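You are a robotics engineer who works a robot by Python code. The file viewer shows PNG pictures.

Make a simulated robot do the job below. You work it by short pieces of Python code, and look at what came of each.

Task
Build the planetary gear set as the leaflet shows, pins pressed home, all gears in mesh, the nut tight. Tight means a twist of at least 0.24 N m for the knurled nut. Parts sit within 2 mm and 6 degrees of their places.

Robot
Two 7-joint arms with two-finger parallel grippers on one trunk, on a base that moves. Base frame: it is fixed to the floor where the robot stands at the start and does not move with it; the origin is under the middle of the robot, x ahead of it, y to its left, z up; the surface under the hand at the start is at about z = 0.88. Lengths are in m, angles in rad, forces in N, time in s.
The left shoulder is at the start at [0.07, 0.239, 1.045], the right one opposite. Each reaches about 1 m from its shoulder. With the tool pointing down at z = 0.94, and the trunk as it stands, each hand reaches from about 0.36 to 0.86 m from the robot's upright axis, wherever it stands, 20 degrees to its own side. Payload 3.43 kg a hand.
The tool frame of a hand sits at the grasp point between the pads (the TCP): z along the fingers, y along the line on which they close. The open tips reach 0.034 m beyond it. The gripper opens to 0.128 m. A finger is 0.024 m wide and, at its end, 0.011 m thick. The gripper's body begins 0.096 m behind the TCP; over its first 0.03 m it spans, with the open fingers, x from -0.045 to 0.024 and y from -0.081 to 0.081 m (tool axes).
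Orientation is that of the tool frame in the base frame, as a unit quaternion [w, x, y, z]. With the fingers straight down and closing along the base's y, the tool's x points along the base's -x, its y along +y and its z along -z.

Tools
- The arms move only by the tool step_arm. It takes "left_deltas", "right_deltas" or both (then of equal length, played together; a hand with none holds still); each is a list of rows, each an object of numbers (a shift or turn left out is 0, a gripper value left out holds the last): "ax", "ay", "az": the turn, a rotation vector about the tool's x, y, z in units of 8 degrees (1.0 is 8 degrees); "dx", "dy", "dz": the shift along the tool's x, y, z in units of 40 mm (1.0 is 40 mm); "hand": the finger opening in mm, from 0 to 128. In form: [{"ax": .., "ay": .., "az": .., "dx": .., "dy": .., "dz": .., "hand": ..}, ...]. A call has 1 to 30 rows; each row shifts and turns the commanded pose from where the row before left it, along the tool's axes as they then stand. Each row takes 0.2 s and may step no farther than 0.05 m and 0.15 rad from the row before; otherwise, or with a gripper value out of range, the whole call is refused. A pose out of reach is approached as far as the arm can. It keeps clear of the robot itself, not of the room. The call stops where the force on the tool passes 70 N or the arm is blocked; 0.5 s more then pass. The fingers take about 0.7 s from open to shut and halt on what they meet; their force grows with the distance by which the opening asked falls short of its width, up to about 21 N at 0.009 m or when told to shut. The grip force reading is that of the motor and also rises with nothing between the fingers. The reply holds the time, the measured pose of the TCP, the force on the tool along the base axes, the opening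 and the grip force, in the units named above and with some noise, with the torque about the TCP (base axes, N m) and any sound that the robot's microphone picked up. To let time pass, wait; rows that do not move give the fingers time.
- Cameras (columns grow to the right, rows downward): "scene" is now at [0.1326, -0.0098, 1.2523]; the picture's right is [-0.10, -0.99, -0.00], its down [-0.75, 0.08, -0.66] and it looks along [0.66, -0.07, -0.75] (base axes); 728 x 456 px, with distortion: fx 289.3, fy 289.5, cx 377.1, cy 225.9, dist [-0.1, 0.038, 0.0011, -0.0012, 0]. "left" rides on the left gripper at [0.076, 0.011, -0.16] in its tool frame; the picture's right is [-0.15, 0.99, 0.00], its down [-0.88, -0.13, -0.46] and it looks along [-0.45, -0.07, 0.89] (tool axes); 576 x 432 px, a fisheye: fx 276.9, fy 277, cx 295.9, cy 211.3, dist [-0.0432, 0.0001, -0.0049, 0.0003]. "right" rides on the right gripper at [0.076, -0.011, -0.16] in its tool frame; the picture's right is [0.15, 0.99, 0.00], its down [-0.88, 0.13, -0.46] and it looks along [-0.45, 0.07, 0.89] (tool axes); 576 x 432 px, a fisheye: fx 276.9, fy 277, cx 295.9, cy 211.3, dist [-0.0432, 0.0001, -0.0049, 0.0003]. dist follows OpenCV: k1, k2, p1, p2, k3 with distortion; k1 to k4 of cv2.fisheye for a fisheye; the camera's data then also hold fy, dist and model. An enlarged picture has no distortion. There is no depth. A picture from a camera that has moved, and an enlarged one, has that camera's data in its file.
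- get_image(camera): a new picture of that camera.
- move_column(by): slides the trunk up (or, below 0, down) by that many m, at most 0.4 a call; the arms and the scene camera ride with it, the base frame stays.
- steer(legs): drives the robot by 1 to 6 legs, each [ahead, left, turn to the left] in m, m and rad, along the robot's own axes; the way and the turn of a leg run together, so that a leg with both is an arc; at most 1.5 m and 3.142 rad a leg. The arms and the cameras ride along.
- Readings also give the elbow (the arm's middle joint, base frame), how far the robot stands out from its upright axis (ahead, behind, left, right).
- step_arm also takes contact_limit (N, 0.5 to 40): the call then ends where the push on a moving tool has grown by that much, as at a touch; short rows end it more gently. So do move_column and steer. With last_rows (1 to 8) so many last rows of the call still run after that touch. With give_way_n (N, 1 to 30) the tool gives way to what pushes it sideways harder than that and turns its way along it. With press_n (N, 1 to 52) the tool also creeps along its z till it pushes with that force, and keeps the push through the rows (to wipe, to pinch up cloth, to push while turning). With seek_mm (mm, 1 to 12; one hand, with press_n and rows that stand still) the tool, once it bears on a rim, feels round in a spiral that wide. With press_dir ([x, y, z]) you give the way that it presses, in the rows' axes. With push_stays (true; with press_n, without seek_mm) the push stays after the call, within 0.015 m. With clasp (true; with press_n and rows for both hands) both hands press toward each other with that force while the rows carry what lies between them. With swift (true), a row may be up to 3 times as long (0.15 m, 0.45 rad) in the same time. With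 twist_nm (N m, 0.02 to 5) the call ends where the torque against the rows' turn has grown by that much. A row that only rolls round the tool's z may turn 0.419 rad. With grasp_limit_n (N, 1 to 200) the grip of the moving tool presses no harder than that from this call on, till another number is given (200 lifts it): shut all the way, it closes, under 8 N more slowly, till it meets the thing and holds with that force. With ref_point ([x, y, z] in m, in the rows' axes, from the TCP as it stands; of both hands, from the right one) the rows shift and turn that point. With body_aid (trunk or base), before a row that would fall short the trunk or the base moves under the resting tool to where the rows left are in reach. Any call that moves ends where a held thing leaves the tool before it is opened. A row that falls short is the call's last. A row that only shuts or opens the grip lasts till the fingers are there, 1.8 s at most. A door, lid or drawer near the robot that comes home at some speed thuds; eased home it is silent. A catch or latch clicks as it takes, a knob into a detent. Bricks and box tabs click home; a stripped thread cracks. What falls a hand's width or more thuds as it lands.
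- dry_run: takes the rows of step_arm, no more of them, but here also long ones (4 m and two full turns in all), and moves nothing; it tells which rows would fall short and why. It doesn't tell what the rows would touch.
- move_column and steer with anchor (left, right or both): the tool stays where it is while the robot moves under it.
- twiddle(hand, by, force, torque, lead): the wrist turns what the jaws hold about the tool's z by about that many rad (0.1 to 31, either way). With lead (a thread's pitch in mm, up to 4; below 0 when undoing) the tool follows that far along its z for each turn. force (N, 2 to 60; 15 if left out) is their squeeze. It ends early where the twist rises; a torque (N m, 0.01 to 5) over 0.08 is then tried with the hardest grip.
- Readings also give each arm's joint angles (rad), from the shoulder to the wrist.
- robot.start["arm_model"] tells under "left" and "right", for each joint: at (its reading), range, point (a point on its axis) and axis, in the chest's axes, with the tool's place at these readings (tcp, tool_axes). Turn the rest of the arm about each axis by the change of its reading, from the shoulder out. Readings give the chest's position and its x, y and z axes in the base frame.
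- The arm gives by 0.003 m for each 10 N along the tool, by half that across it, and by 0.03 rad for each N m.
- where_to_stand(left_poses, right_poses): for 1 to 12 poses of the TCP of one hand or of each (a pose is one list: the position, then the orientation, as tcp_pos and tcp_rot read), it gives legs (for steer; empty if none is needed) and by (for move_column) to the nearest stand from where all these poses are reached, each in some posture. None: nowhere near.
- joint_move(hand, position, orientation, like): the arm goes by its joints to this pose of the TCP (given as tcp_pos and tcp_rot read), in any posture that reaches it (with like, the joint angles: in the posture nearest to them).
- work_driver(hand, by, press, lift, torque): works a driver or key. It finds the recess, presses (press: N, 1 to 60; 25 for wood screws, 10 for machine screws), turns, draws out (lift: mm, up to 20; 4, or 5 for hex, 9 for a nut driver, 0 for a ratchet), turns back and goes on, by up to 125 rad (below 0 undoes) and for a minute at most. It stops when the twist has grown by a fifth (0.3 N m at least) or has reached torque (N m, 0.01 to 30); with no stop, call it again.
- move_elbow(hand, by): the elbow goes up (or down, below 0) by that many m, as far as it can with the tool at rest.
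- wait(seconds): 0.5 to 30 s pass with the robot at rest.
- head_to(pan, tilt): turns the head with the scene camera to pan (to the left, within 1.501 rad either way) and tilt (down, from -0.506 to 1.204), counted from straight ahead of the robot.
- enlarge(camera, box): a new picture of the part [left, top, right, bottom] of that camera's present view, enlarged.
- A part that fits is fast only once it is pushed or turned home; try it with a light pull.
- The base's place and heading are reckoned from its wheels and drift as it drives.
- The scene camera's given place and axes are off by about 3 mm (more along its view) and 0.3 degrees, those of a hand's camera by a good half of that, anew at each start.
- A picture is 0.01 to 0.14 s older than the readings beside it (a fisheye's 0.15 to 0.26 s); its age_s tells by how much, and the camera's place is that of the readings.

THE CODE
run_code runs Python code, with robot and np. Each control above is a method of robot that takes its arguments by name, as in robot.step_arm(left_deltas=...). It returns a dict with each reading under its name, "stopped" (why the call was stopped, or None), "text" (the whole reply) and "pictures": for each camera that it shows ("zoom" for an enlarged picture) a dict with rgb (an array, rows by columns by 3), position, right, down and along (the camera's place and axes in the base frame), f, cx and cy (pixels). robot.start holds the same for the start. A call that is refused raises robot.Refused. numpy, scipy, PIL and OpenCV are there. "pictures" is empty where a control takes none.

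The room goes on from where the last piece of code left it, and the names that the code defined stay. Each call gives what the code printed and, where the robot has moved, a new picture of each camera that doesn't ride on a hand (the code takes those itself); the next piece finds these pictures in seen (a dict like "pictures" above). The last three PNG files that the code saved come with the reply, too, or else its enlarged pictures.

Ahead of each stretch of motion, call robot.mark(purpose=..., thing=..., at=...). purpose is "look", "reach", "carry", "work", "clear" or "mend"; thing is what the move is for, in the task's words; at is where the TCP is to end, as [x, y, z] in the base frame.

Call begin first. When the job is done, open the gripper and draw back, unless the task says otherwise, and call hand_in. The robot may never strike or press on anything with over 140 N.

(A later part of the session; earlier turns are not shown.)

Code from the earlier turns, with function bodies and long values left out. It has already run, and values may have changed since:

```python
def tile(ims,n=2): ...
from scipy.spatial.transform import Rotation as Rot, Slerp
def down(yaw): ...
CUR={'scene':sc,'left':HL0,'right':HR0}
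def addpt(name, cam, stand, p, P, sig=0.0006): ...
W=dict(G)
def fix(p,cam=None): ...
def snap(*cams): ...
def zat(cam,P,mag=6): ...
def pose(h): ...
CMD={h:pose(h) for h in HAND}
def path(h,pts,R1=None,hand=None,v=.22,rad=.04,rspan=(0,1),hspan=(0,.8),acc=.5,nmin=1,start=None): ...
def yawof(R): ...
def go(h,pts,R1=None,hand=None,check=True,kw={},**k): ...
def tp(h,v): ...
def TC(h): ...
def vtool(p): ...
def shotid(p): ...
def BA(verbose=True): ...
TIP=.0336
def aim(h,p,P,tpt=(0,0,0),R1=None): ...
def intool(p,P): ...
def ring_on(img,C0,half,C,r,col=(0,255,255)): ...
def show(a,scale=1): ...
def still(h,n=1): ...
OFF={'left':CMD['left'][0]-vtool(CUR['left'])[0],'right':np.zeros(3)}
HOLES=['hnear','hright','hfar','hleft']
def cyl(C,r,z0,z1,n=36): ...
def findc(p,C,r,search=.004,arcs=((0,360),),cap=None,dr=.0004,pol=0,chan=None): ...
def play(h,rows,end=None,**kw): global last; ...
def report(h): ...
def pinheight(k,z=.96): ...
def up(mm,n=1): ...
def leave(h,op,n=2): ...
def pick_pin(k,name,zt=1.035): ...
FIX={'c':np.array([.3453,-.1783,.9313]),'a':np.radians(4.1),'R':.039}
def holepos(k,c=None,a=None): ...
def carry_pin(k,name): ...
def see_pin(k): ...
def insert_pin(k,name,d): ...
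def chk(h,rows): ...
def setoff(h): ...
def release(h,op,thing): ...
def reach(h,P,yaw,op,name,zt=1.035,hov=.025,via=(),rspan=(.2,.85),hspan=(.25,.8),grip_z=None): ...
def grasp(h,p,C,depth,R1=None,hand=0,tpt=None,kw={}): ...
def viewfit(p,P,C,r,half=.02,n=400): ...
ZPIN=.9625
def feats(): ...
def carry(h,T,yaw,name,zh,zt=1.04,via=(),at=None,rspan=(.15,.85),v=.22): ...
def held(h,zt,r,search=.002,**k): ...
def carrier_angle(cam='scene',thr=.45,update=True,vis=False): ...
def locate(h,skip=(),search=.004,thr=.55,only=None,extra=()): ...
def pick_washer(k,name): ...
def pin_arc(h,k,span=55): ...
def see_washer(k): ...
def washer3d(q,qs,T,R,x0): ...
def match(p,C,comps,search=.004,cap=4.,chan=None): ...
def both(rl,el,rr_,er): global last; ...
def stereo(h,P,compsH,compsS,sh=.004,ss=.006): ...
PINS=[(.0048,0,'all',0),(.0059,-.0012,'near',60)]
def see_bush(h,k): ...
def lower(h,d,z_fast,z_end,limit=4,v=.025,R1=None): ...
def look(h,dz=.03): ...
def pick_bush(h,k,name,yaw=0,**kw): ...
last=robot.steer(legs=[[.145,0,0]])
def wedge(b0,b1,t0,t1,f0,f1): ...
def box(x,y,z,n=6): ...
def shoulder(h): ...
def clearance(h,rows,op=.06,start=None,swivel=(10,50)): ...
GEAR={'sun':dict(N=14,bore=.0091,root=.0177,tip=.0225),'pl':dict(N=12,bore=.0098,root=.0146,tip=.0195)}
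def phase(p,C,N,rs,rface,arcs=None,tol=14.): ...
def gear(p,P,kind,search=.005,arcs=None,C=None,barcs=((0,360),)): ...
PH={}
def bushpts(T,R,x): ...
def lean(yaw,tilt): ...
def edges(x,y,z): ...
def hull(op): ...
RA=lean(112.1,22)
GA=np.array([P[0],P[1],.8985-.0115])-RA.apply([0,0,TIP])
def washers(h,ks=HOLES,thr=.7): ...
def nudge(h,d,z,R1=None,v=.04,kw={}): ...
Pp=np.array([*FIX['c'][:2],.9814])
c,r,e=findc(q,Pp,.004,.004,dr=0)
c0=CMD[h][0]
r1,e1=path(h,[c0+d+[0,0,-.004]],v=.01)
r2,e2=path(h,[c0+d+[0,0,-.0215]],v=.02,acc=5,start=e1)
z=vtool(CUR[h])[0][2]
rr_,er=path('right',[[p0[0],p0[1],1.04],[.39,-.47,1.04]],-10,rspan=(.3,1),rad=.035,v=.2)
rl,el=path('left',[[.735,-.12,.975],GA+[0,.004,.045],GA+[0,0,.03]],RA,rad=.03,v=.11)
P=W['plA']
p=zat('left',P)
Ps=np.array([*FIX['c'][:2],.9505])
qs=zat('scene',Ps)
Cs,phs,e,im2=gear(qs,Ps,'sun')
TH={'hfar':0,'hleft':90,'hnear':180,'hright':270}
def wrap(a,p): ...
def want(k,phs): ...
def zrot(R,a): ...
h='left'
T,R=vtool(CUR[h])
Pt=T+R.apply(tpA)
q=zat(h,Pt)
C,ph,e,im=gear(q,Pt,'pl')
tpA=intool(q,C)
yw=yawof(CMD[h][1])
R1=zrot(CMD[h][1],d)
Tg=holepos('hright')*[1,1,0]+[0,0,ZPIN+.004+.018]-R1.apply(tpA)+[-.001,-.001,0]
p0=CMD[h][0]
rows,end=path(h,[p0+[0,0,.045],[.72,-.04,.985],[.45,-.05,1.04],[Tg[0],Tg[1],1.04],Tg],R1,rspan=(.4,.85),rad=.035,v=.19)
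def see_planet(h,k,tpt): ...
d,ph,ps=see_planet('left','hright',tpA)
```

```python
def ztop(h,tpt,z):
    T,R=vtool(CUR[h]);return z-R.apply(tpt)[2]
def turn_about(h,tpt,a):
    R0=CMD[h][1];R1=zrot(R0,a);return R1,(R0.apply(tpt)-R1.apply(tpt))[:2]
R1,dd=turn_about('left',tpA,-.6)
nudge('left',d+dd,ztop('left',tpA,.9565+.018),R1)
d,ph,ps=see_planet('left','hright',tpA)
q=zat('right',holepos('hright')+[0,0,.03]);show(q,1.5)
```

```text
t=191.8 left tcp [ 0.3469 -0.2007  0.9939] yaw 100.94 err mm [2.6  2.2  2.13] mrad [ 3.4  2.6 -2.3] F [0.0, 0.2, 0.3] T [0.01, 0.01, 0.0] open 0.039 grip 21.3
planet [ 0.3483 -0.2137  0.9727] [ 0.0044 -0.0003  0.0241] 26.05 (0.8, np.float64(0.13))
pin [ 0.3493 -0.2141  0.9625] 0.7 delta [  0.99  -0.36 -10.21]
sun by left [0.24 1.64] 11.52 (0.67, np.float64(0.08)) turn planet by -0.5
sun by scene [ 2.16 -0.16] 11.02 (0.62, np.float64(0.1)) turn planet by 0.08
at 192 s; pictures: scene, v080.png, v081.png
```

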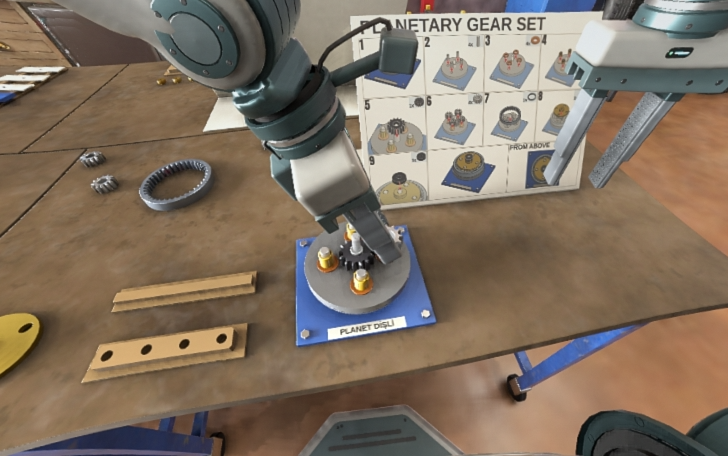

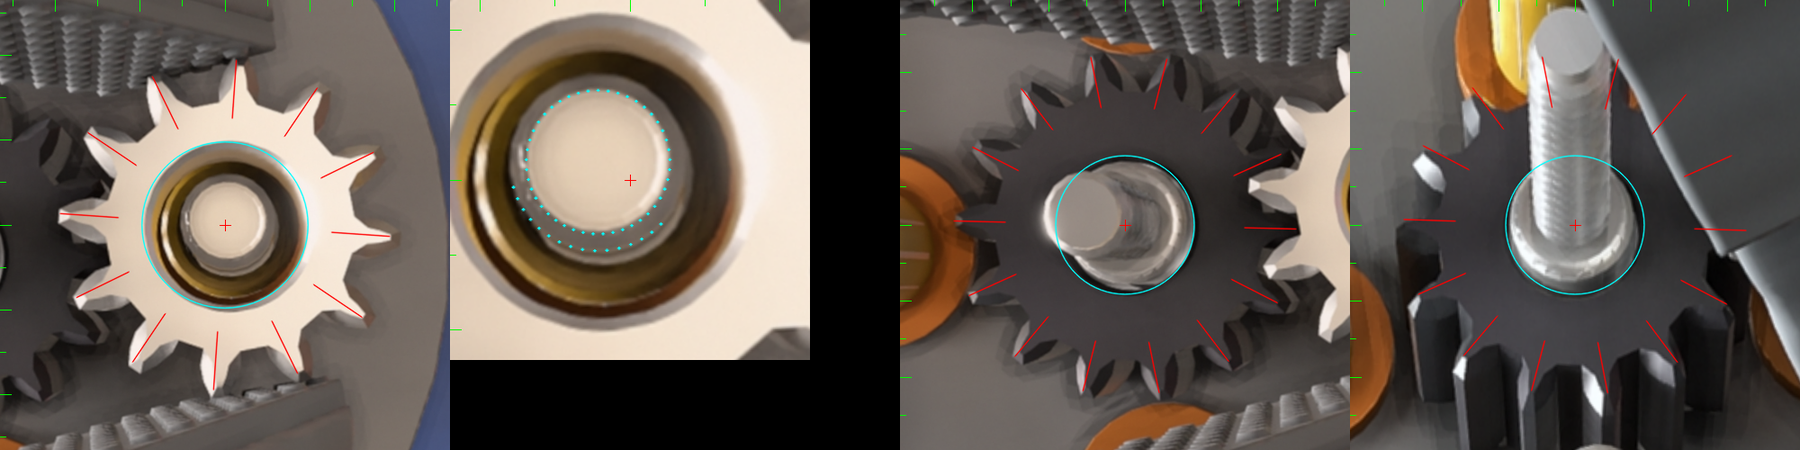

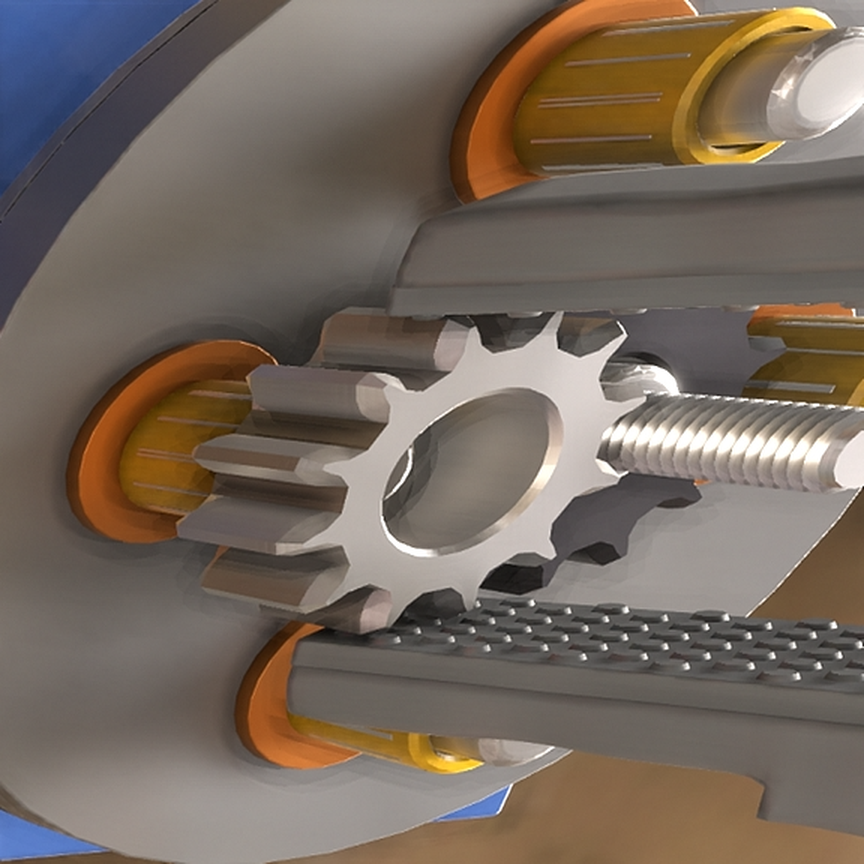

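```python
z=lower('left',[.0008,-.0005],ztop('left',tpA,.9715),ztop('left',tpA,.9505),limit=7,v=.02)
T,R=vtool(CUR['left']);print('top',(T+R.apply(tpA))[2]);snap('right')
show(tile([zat('left',T+R.apply(tpA)+[0,.015,0],4.5),zat('right',holepos('hright')+[0,0,.02])]),1.5)
```

```text
t=194.1 left tcp [ 0.3465 -0.2034  0.9734] yaw 100.94 err mm [1.4  0.   3.84] mrad [ 0.7  2.4 -2.4] F [-0.1, 0.9, -1.3] T [0.0, 0.01, -0.01] open 0.039 grip 21.1
   > stopped in row 7 (left hand): the force on the tool changed by as much as was asked; the commanded pose now lies on the row's line, as far along as the tool got
z 0.9722
top 0.9515378846049639
at 194 s; pictures: scene, v082.png
```

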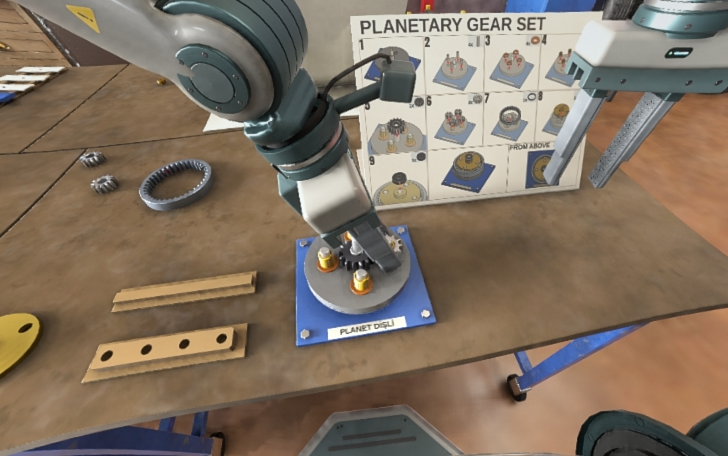

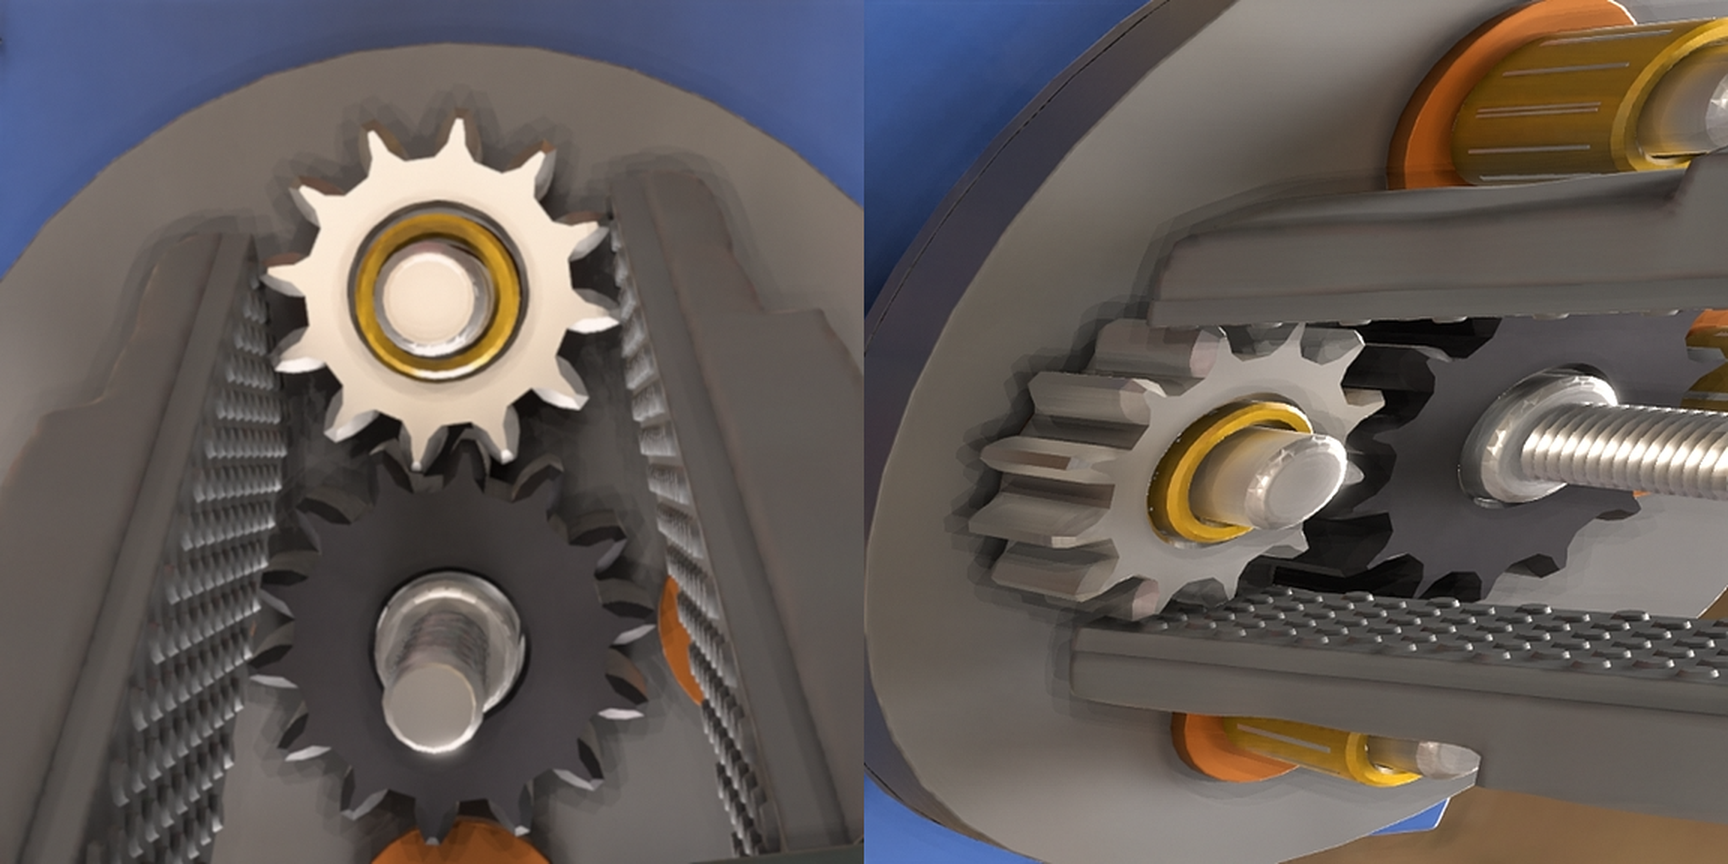

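```python
DP=.013;ZP=.8985
def pick_planet(k,name,near_yaw,via=(),rspan=(.15,.9)):
    h='left';P=np.array([*W[k][:2],ZP]);yw=near_yaw+wrap(PH[k]+15-near_yaw,30)
    p0=CMD[h][0];T=P+OFF[h]*[1,1,0];robot.mark(purpose='reach',thing=name,at=[P[0],P[1],.919])
    rows,end=path(h,[[p0[0],p0[1],1.04]]+list(via)+[[T[0],T[1],1.0],[T[0],T[1],.955]],yw,hand=56,rad=.035,hspan=(.2,.8),rspan=rspan)
    clearance(h,rows,.056,swivel=(0,50));chk(h,rows);play(h,rows+still(h),end);snap(h,'scene');setoff(h)
    p=zat(h,P);C,ph,e,im=gear(p,P,'pl',.006);print(k,C,ph,e,intool(p,C))
    if e[0]<.65: show(im);raise RuntimeError('planet not seen well')
    dy=wrap(ph+15-yawof(vtool(p)[1]),30)
    grasp(h,p,C,DP,R1=zrot(CMD[h][1],dy));assert .036<last['left_opening']<.042
    T,R=vtool(CUR[h]);Pt=T+R.apply([0,0,TIP-DP]);q=zat(h,Pt);C,ph,e,im=gear(q,Pt,'pl',.003);print('held',intool(q,C),ph,e)
    return intool(q,C),ph
def sunphase(cam='scene'):
    Ps=np.array([*FIX['c'][:2],.9495]);Cs,p_,e,i=gear(zat(cam,Ps),Ps,'sun',search=.003);print('sun',np.round((Cs-Ps)[:2]*1000,2),round(p_,2),e);return p_
def carry_planet(k,name,tpt,ph,near_yaw,via=(),rspan=(.15,.85)):
    h='left';phs=sunphase();yw=yawof(CMD[h][1]);y1=yw+wrap(want(k,phs)-ph,30);y1=near_yaw+wrap(y1-near_yaw,30);print('yaw',y1)
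    R1=down(y1);Tg=holepos(k)*[1,1,0]+[0,0,ZPIN+.005+.0185]-R1.apply(tpt)+[-.001,-.001,0];p0=CMD[h][0]
    robot.mark(purpose='carry',thing=name,at=[Tg[0],Tg[1],.973])
    rows,end=path(h,[[p0[0],p0[1],1.0]]+list(via)+[[Tg[0],Tg[1],1.042],Tg],R1,rspan=rspan,rad=.035)
    clearance(h,rows,.04,swivel=(0,50));chk(h,rows);play(h,rows+still(h),end);snap(h,'scene','right')
    T,R=vtool(CUR[h]);Pt=T+R.apply(tpt);C,ph,e,im=gear(zat(h,Pt),Pt,'pl',search=.003);print('planet',C,intool(CUR[h],C),round(ph,2),e,'turn',wrap(want(k,phs)-ph,30))
    sh,ims=washers(h,[j for j in HOLES if j not in DONE]);a=FIX['a'];s2,ims2=locate(h,skip=(k,));FIX['a']=a
    P=holepos(k)*[1,1,0]+[0,0,ZPIN];c,e,im2=match(zat(h,P),P,[(.0048,0,'far',70)],.005)
    print('delta by washers',None if sh is None else np.round((holepos(k)+sh-C)[:2]*1000,2),'by tops',None if s2 is None else np.round((holepos(k)+s2-C)[:2]*1000,2),'direct',np.round((c-C)[:2]*1000,2),round(e,2))
    show(tile([im,im2]+ims,5));show(tile(ims2,4));look(h,.04);return wrap(want(k,phs)-ph,30)
DONE=['hright'];W['plB']=np.array([.7124,.0017,ZP]);W['plC']=np.array([.6082,.326,ZP]);W['plD']=np.array([.7045,.403,ZP])
release('left',46,'first planet gear');OFF['left']=np.array([-.001,-.001,0])
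tp2,ph=pick_planet('plB','second planet gear',100,via=[[.45,-.07,1.04]])
dt=carry_planet('hleft','second planet gear',tp2,ph,94.15,via=[[.45,-.09,1.042]])
```

```text
t=194.7 left tcp [ 0.3466 -0.2033  0.9737] yaw 100.95 err mm [1.5  0.1  1.47] mrad [ 1.9  3.9 -2.6] F [-0.6, 0.3, 0.0] T [-0.02, -0.02, 0.01] open 0.0461 grip 0.0
clearance (hand, forearm) {'leaflet': array([0.063, 0.153]), 'board': array([0.064, 0.081])} shoulder-wrist 0.359 0.671
t=198.2 left tcp [0.7125 0.0011 0.9544] yaw 95.59 err mm [ 1.1  0.4 -0.6] mrad [ 2.7  3.  -4.6] F [-0.7, -0.5, 0.0] T [-0.02, 0.0, 0.03] open 0.056 grip 0.1
plB [0.713  0.0018 0.8985] 20.838858495236657 (0.82, np.float64(0.16)) [ 0.0003 -0.0008  0.0556]
t=200.0 left tcp [0.7138 0.0009 0.9194] yaw 95.59 err mm [ 1.65  0.37 -0.57] mrad [-4.5  4.  -7. ] F [0.4, -0.7, -0.8] T [-0.01, -0.01, 0.0] open 0.0392 grip 20.4
held [-0.0016  0.      0.0206] 20.97717171232835 (0.77, np.float64(0.14))
sun [2.96 0.04] 11.16 (0.63, np.float64(0.13))
yaw 100.98202740849885
clearance (hand, forearm) {'leaflet': array([0.042, 0.134]), 'board': array([0.065, 0.074])} shoulder-wrist 0.401 0.67
t=203.4 left tcp [ 0.3412 -0.1381  1.006 ] yaw 101.03 err mm [-0.58  2.84 -0.59] mrad [2.  8.7 0.9] F [0.0, -0.4, -1.6] T [0.02, 0.0, 0.03] open 0.0392 grip 21.7
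planet [ 0.3412 -0.1369  0.985 ] [-0.0015 -0.      0.0206] 26.03 (0.76, np.float64(0.12)) turn -0.06567050814537012
  washer hnear [0.25 0.85] 0.84
  washer hfar [-0.05  0.81] 0.84
  washer hleft [-0.43  0.85] 0.66
   hnear [-0.52 -0.4 ] 0.66
   hright [1.12 1.  ] 0.78
   hfar [-0.36 -0.28] 0.68
   post [0.  0.8] 0.63
  shift mm [-0.13  0.68 -0.27] angle 5.52 res [ 0.51  0.1  -0.33 -0.25  0.11  1.84 -0.13 -0.18 -0.04  0.36]
delta by washers [ 1.35 -0.68] by tops [ 1.12 -0.83] direct [1.01 0.24] 0.75
at 203 s; pictures: scene, v083.png, v084.png, v085.png
```

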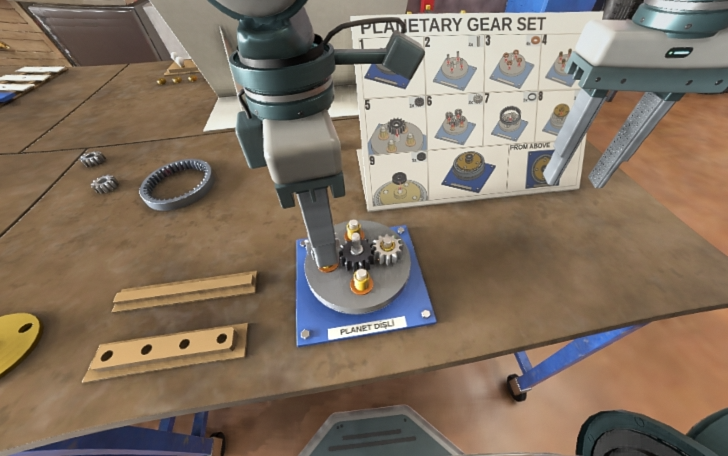

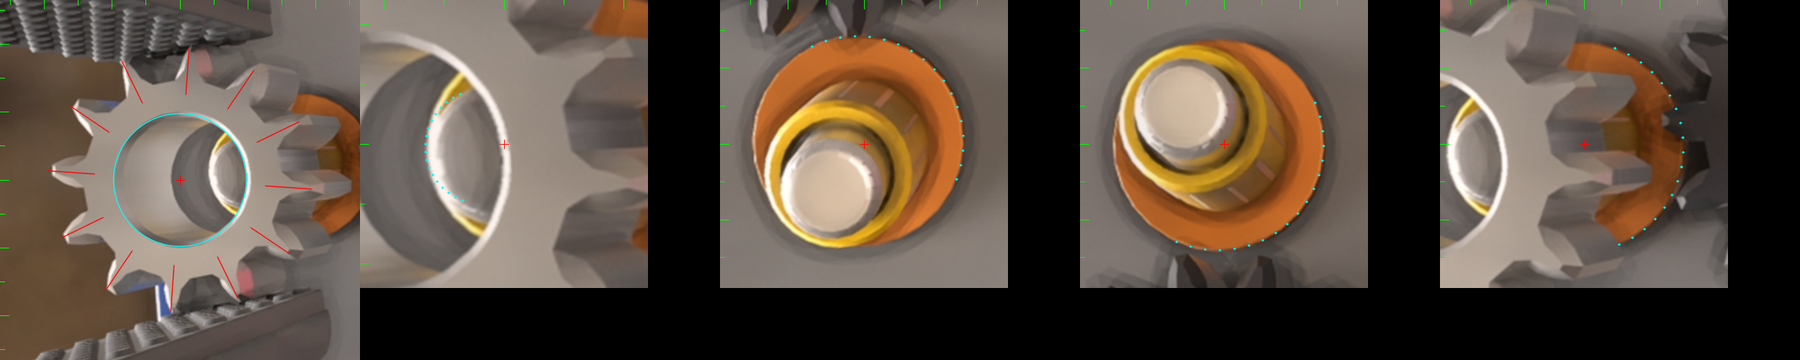

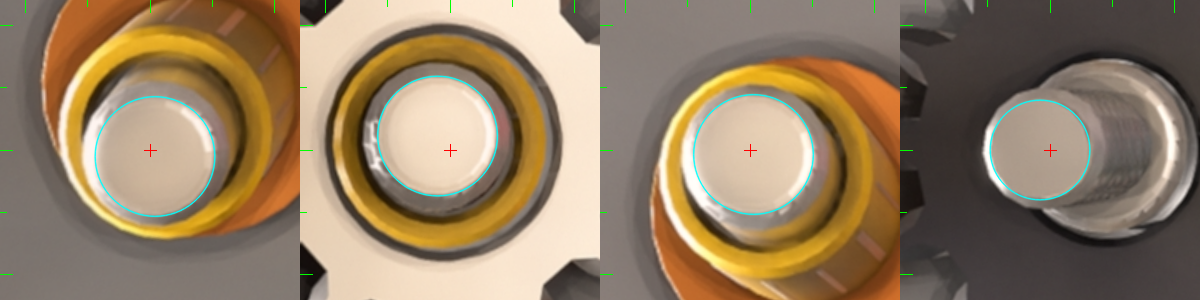

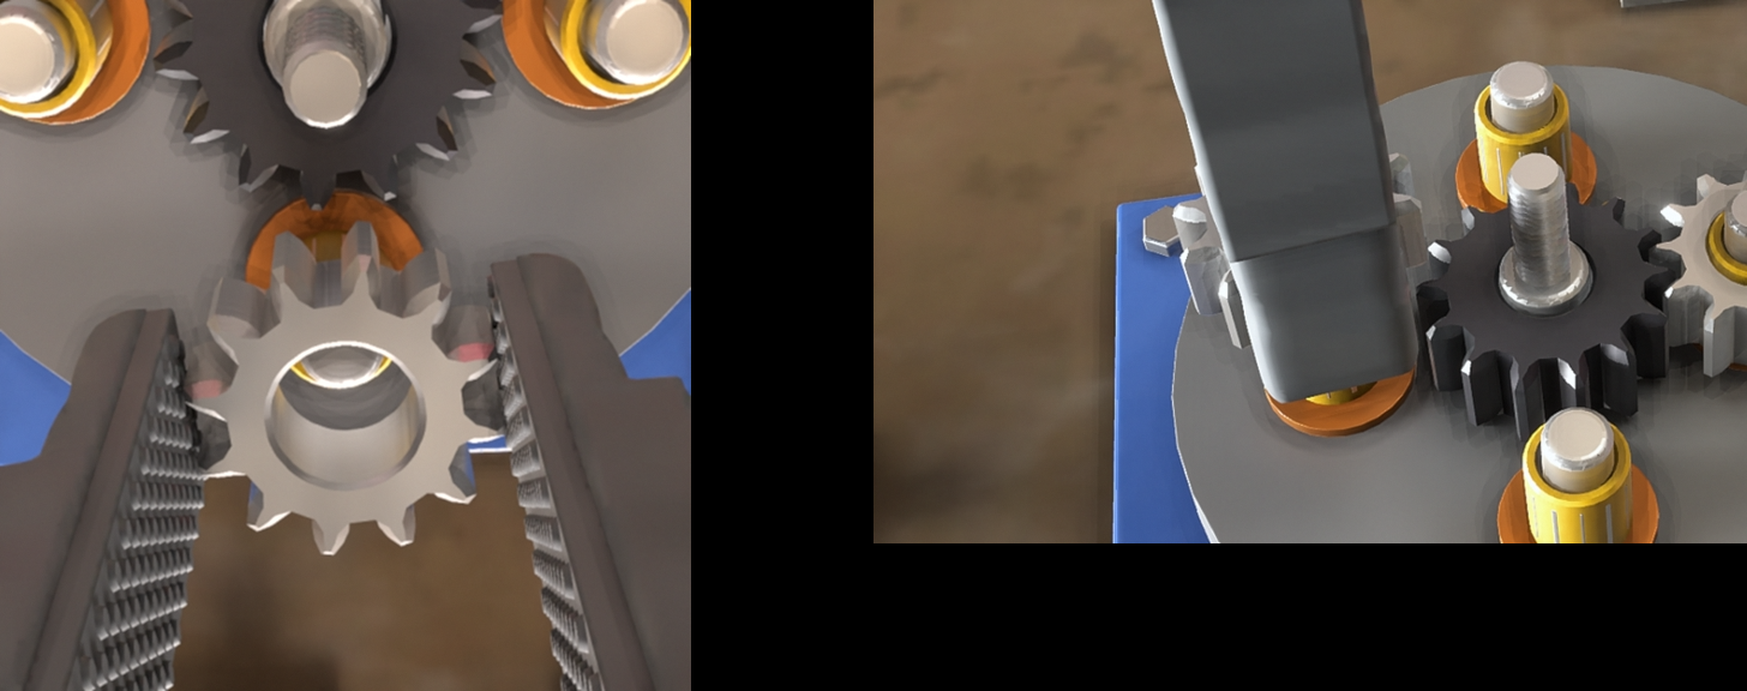

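```python
def see2(h,k,tpt):
    T,R=vtool(CUR[h]);Pt=T+R.apply(tpt);q=zat(h,Pt);C,ph,e,im=gear(q,Pt,'pl',search=.003);print('planet',C,intool(q,C),round(ph,2),e)
    P=holepos(k)*[1,1,0]+[0,0,ZPIN-.0005];c,e,im2=match(q,P,[(.0048,0,'far',95),(.0059,-.0012,'far',80)],.004);print('pin',c,round(e,2),'delta',np.round((c-C)*1000,2))
    show(tile([im,im2]),1.5);return (c-C)[:2]
nudge('left',[.001,-.0006],ztop('left',tp2,.956+.0185))
d=see2('left','hleft',tp2)
```

```text
t=204.2 left tcp [ 0.3447 -0.1401  0.9964] yaw 100.87 err mm [1.92 1.44 0.28] mrad [ 3.8  4.6 -1.9] F [-0.2, 0.1, -1.1] T [0.04, 0.02, 0.02] open 0.0392 grip 21.1
planet [ 0.3438 -0.1407  0.9758] [-0.0015 -0.      0.0206] 26.21 (0.78, np.float64(0.12))
pin [ 0.343  -0.1383  0.962 ] 0.54 delta [ -0.86   2.45 -13.84]
at 204 s; pictures: scene, v086.png
```

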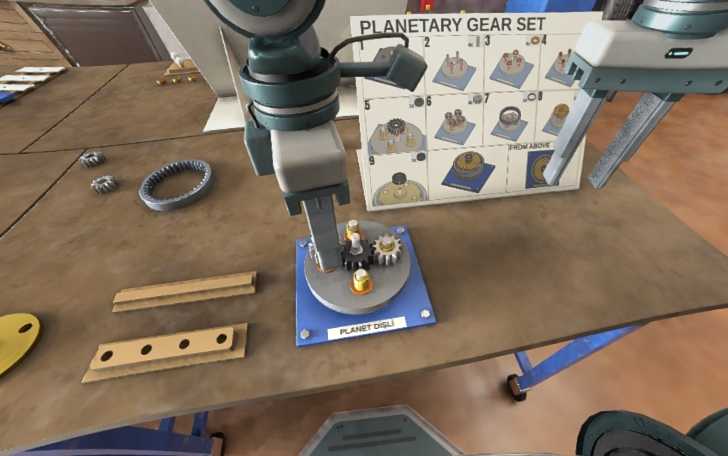

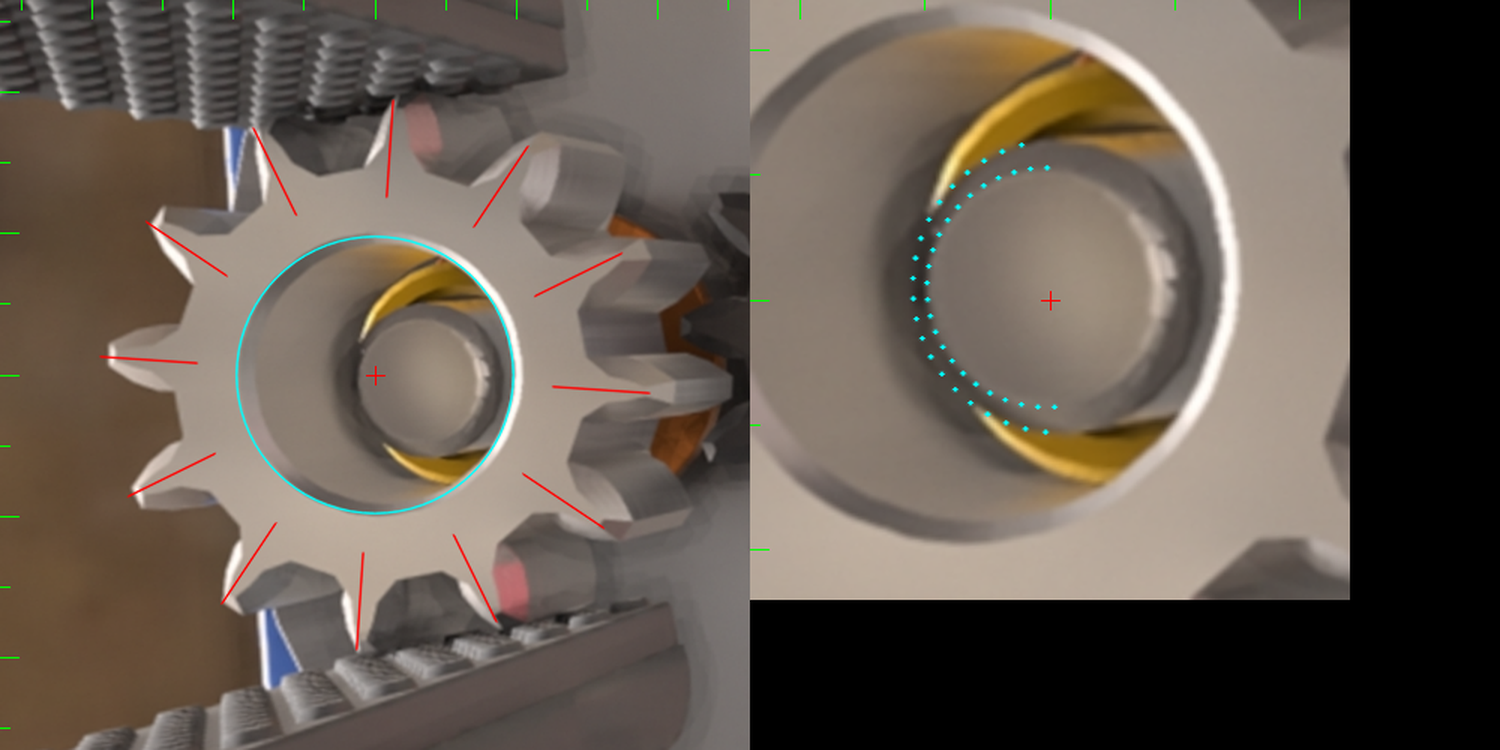

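```python
GEAR['pl']['bore']=.00995
nudge('left',[-.0009,.0022],ztop('left',tp2,.9545+.0185))
d=see2('left','hleft',tp2)
def seat(h,d,tpt):
    z=lower(h,d,ztop(h,tpt,.9700),ztop(h,tpt,.9512),limit=7,v=.02)
    T,R=vtool(CUR[h]);zt=(T+R.apply(tpt))[2];print('top',zt);snap('right')
    show(tile([zat(h,T+R.apply(tpt),4.5),zat('right',FIX['c']+[0,0,.02],4.5)]),1.5);return zt
if np.linalg.norm(d)<.0012: zt=seat('left',d*.7,tp2)
```

```text
t=204.9 left tcp [ 0.3431 -0.1393  0.9951] yaw 101.03 err mm [1.22 0.04 1.82] mrad [2.3 5.9 0.9] F [-0.6, -1.1, -0.9] T [0.02, 0.01, 0.04] open 0.0392 grip 21.1
planet [ 0.344  -0.1378  0.9738] [-0.0011 -0.      0.0206] 25.97 (0.78, np.float64(0.13))
pin [ 0.3428 -0.1366  0.962 ] 0.59 delta [ -1.17   1.18 -11.78]
at 205 s; pictures: scene, v087.png
```

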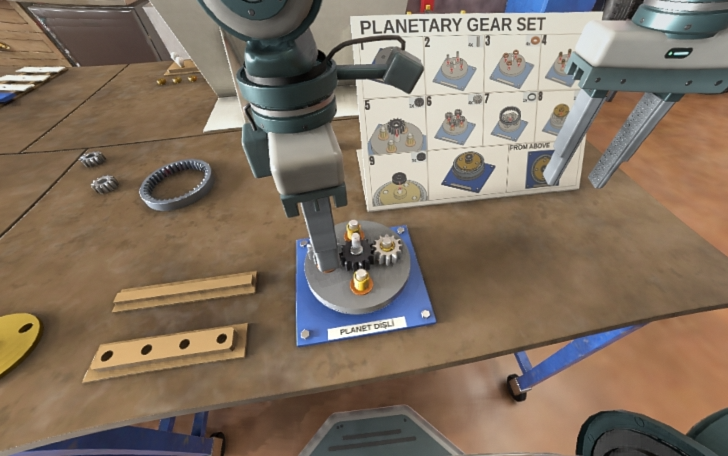

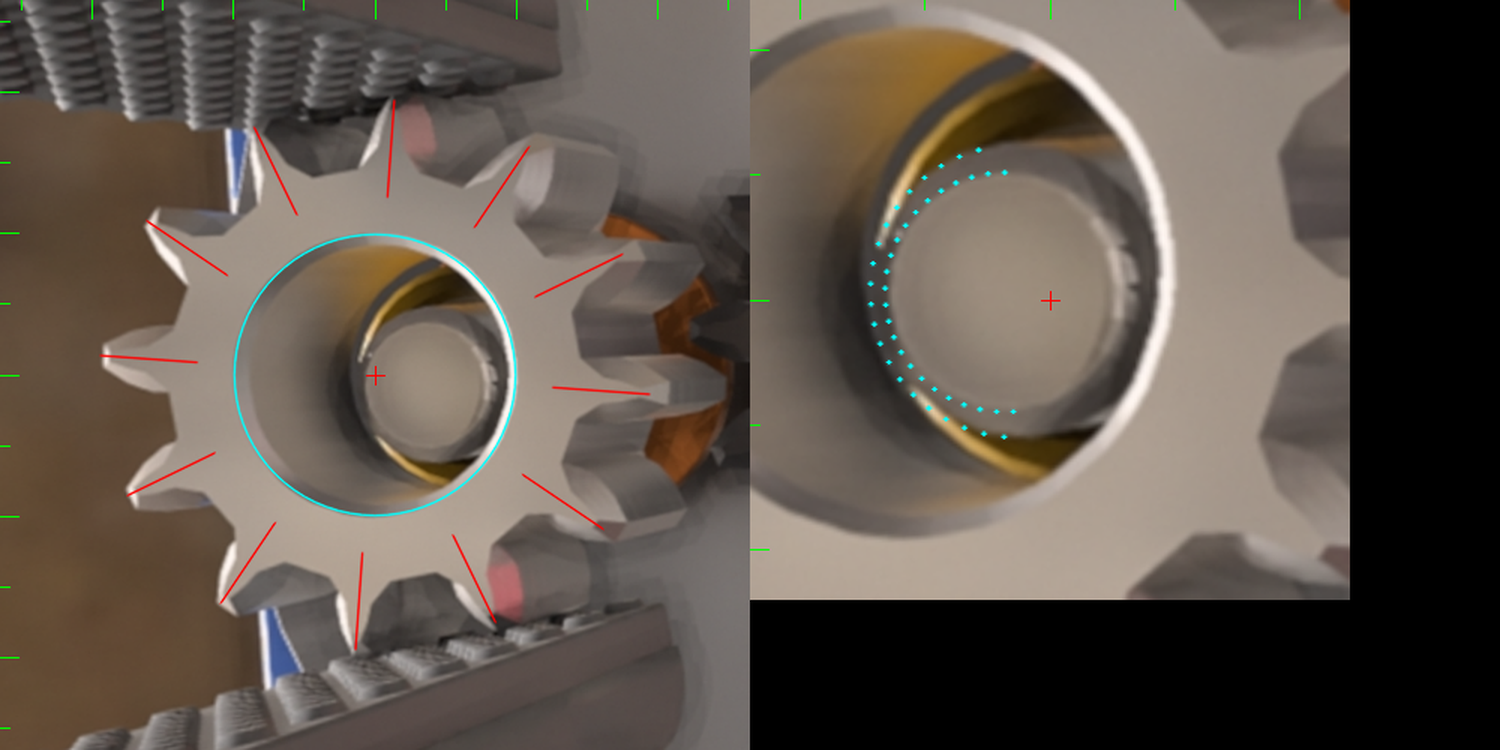

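```python
zt=seat('left',[-.001,.001],tp2)
```

```text
t=206.4 left tcp [ 0.341  -0.1396  0.9737] yaw 100.87 err mm [ 0.12 -1.26  3.  ] mrad [ 3.8  4.6 -1.9] F [0.0, 0.0, 2.2] T [0.01, -0.05, -0.01] open 0.0392 grip 20.7
z 0.9737
top 0.9530741515775235
at 206 s; pictures: scene, v088.png
```

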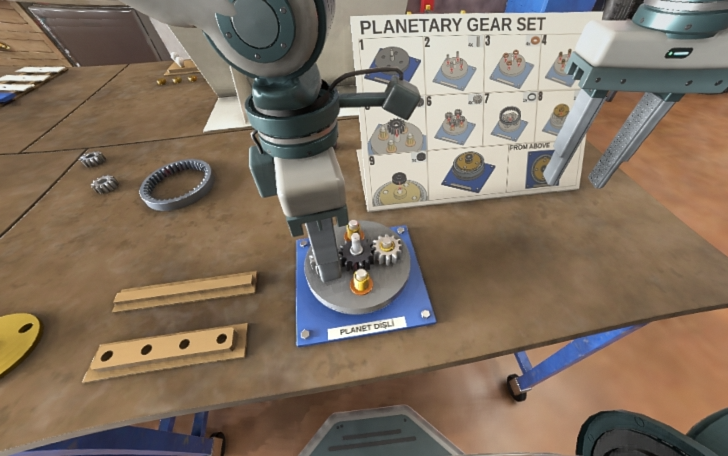

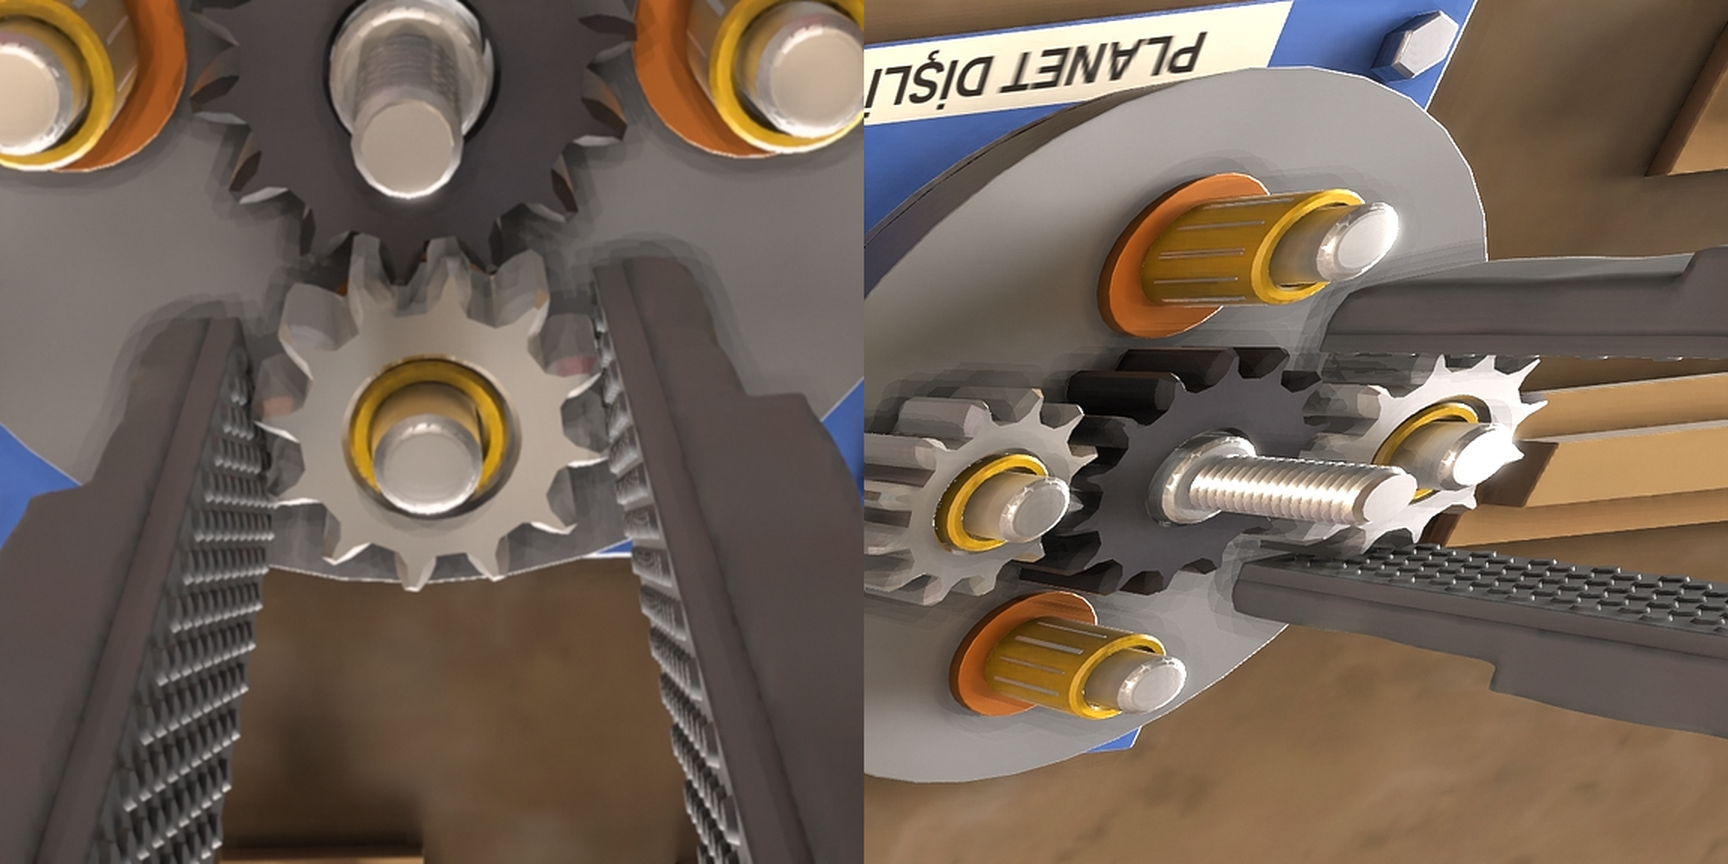

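```python
DONE.append('hleft')
release('left',46,'second planet gear');OFF['left']=np.array([-.001,-.001,0])
tp3,ph=pick_planet('plC','third planet gear',40)
dt=carry_planet('hfar','third planet gear',tp3,ph,4.15,via=[[.42,-.08,1.042]])
```

```text
t=207.0 left tcp [ 0.3405 -0.138   0.9722] yaw 101.03 err mm [-0.38  0.34  1.5 ] mrad [5.4 3.4 0.9] F [-0.6, 0.1, 1.2] T [-0.03, 0.0, -0.02] open 0.0463 grip 0.0
clearance (hand, forearm) {'leaflet': array([0.124, 0.232]), 'board': array([0.17 , 0.202])} shoulder-wrist 0.386 0.623
t=211.6 left tcp [0.6092 0.3261 0.9562] yaw 37.20 err mm [2.  1.1 1.2] mrad [-1.3  3.8 -4.2] F [-0.2, -0.1, 0.0] T [0.01, -0.02, 0.0] open 0.0565 grip 0.1
plC [0.6085 0.3247 0.8985] 22.696684085592903 (0.75, np.float64(0.14)) [ 0.0014 -0.0011  0.0546]
t=213.5 left tcp [0.6089 0.3227 0.9216] yaw 37.70 err mm [ 2.29 -0.45  0.56] mrad [-1.9  5.7 -0.6] F [0.5, 1.0, 0.8] T [0.02, -0.02, 0.04] open 0.039 grip 21.0
held [-0.0009  0.0001  0.0206] 22.865571445460386 (0.7, np.float64(0.13))
sun [2.28 0.24] 12.18 (0.61, np.float64(0.13))
yaw -5.351178471254036
clearance (hand, forearm) {'leaflet': array([0.118, 0.201]), 'board': array([0.167, 0.199])} shoulder-wrist 0.449 0.619
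t=218.1 left tcp [ 0.3818 -0.1732  1.0091] yaw -5.39 err mm [-0.46  2.28  2.51] mrad [ 0.3  6.  -0.6] F [-0.2, 0.4, -1.2] T [-0.02, 0.01, 0.01] open 0.039 grip 21.1
planet [ 0.3846 -0.1735  0.9867] [-0.0007  0.0001  0.0206] 9.81 (0.82, np.float64(0.11)) turn -0.031030884415065074
  washer hnear [2.01 2.05] 0.86
  washer hfar [1.56 1.82] 0.61
   hnear [1.04 1.2 ] 0.69
   hright [2.64 2.24] 0.7
   hleft [0.92 2.64] 0.56
   post [2.04 1.84] 0.64
  shift mm [1.4  2.39 2.08] angle 5.38 res [ 0.39  0.12  0.   -0.38 -0.03 -0.11 -0.23  0.33  0.31  0.32]
delta by washers [1.6  1.04] by tops [0.99 1.38] direct [2.28 1.07] 0.54
at 218 s; pictures: scene, v089.png, v090.png, v091.png
```

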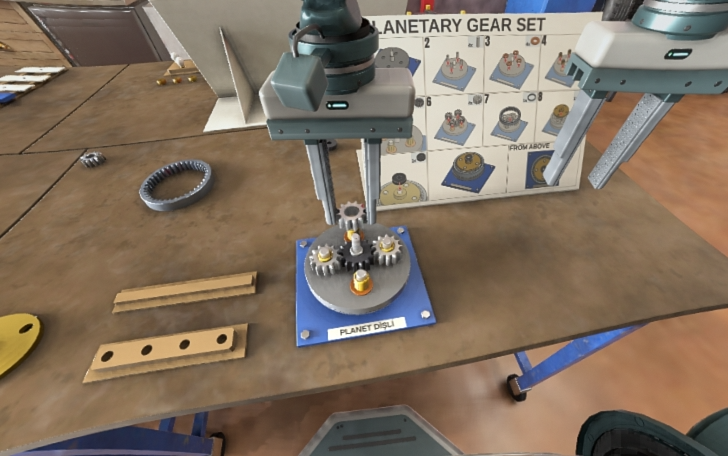

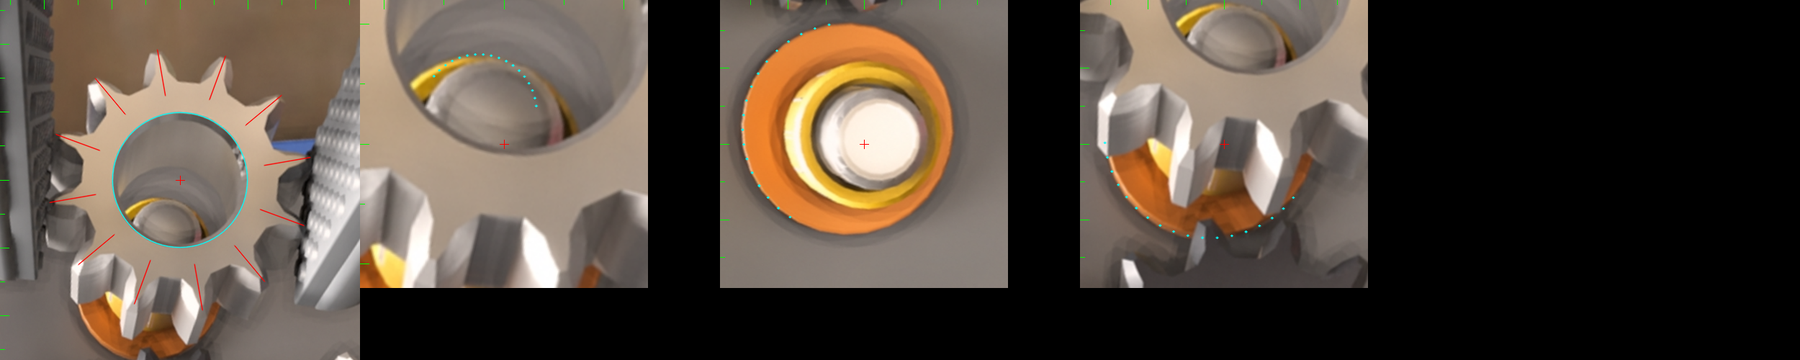

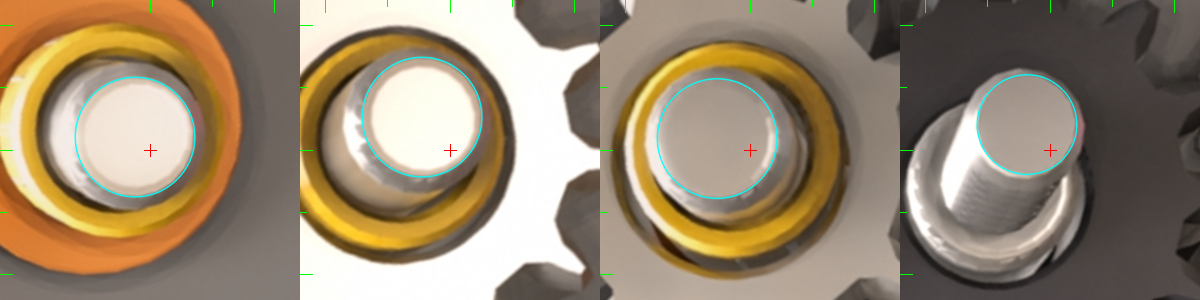

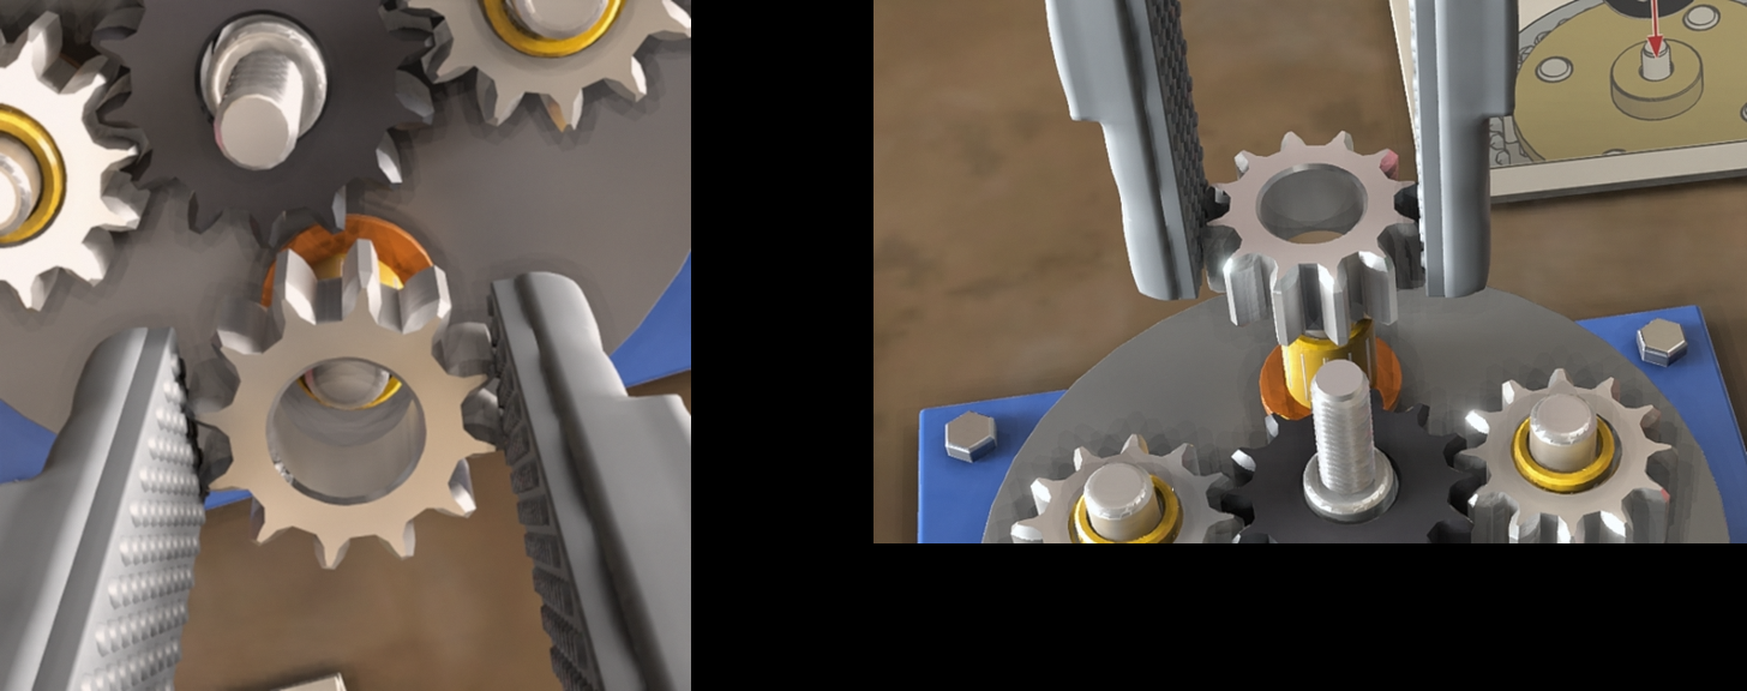

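```python
nudge('left',[.0009,.0003],ztop('left',tp3,.9555+.0185))
d=see2('left','hfar',tp3);sunphase('left')
if np.linalg.norm(d)<.0018: zt=seat('left',d*.85,tp3)
```

```text
t=218.9 left tcp [ 0.3847 -0.173   0.9959] yaw -5.39 err mm [1.54 2.18 2.02] mrad [ 0.3  6.  -0.6] F [-0.2, 1.5, -0.5] T [0.01, 0.0, -0.01] open 0.039 grip 21.1
planet [ 0.3866 -0.1721  0.975 ] [-0.0007  0.0001  0.0206] 9.82 (0.81, np.float64(0.11))
pin [ 0.3852 -0.1734  0.962 ] 0.54 delta [ -1.37  -1.3  -13.01]
sun [1.84 1.28] 11.62 (0.64, np.float64(0.11))
at 219 s; pictures: scene, v092.png
```

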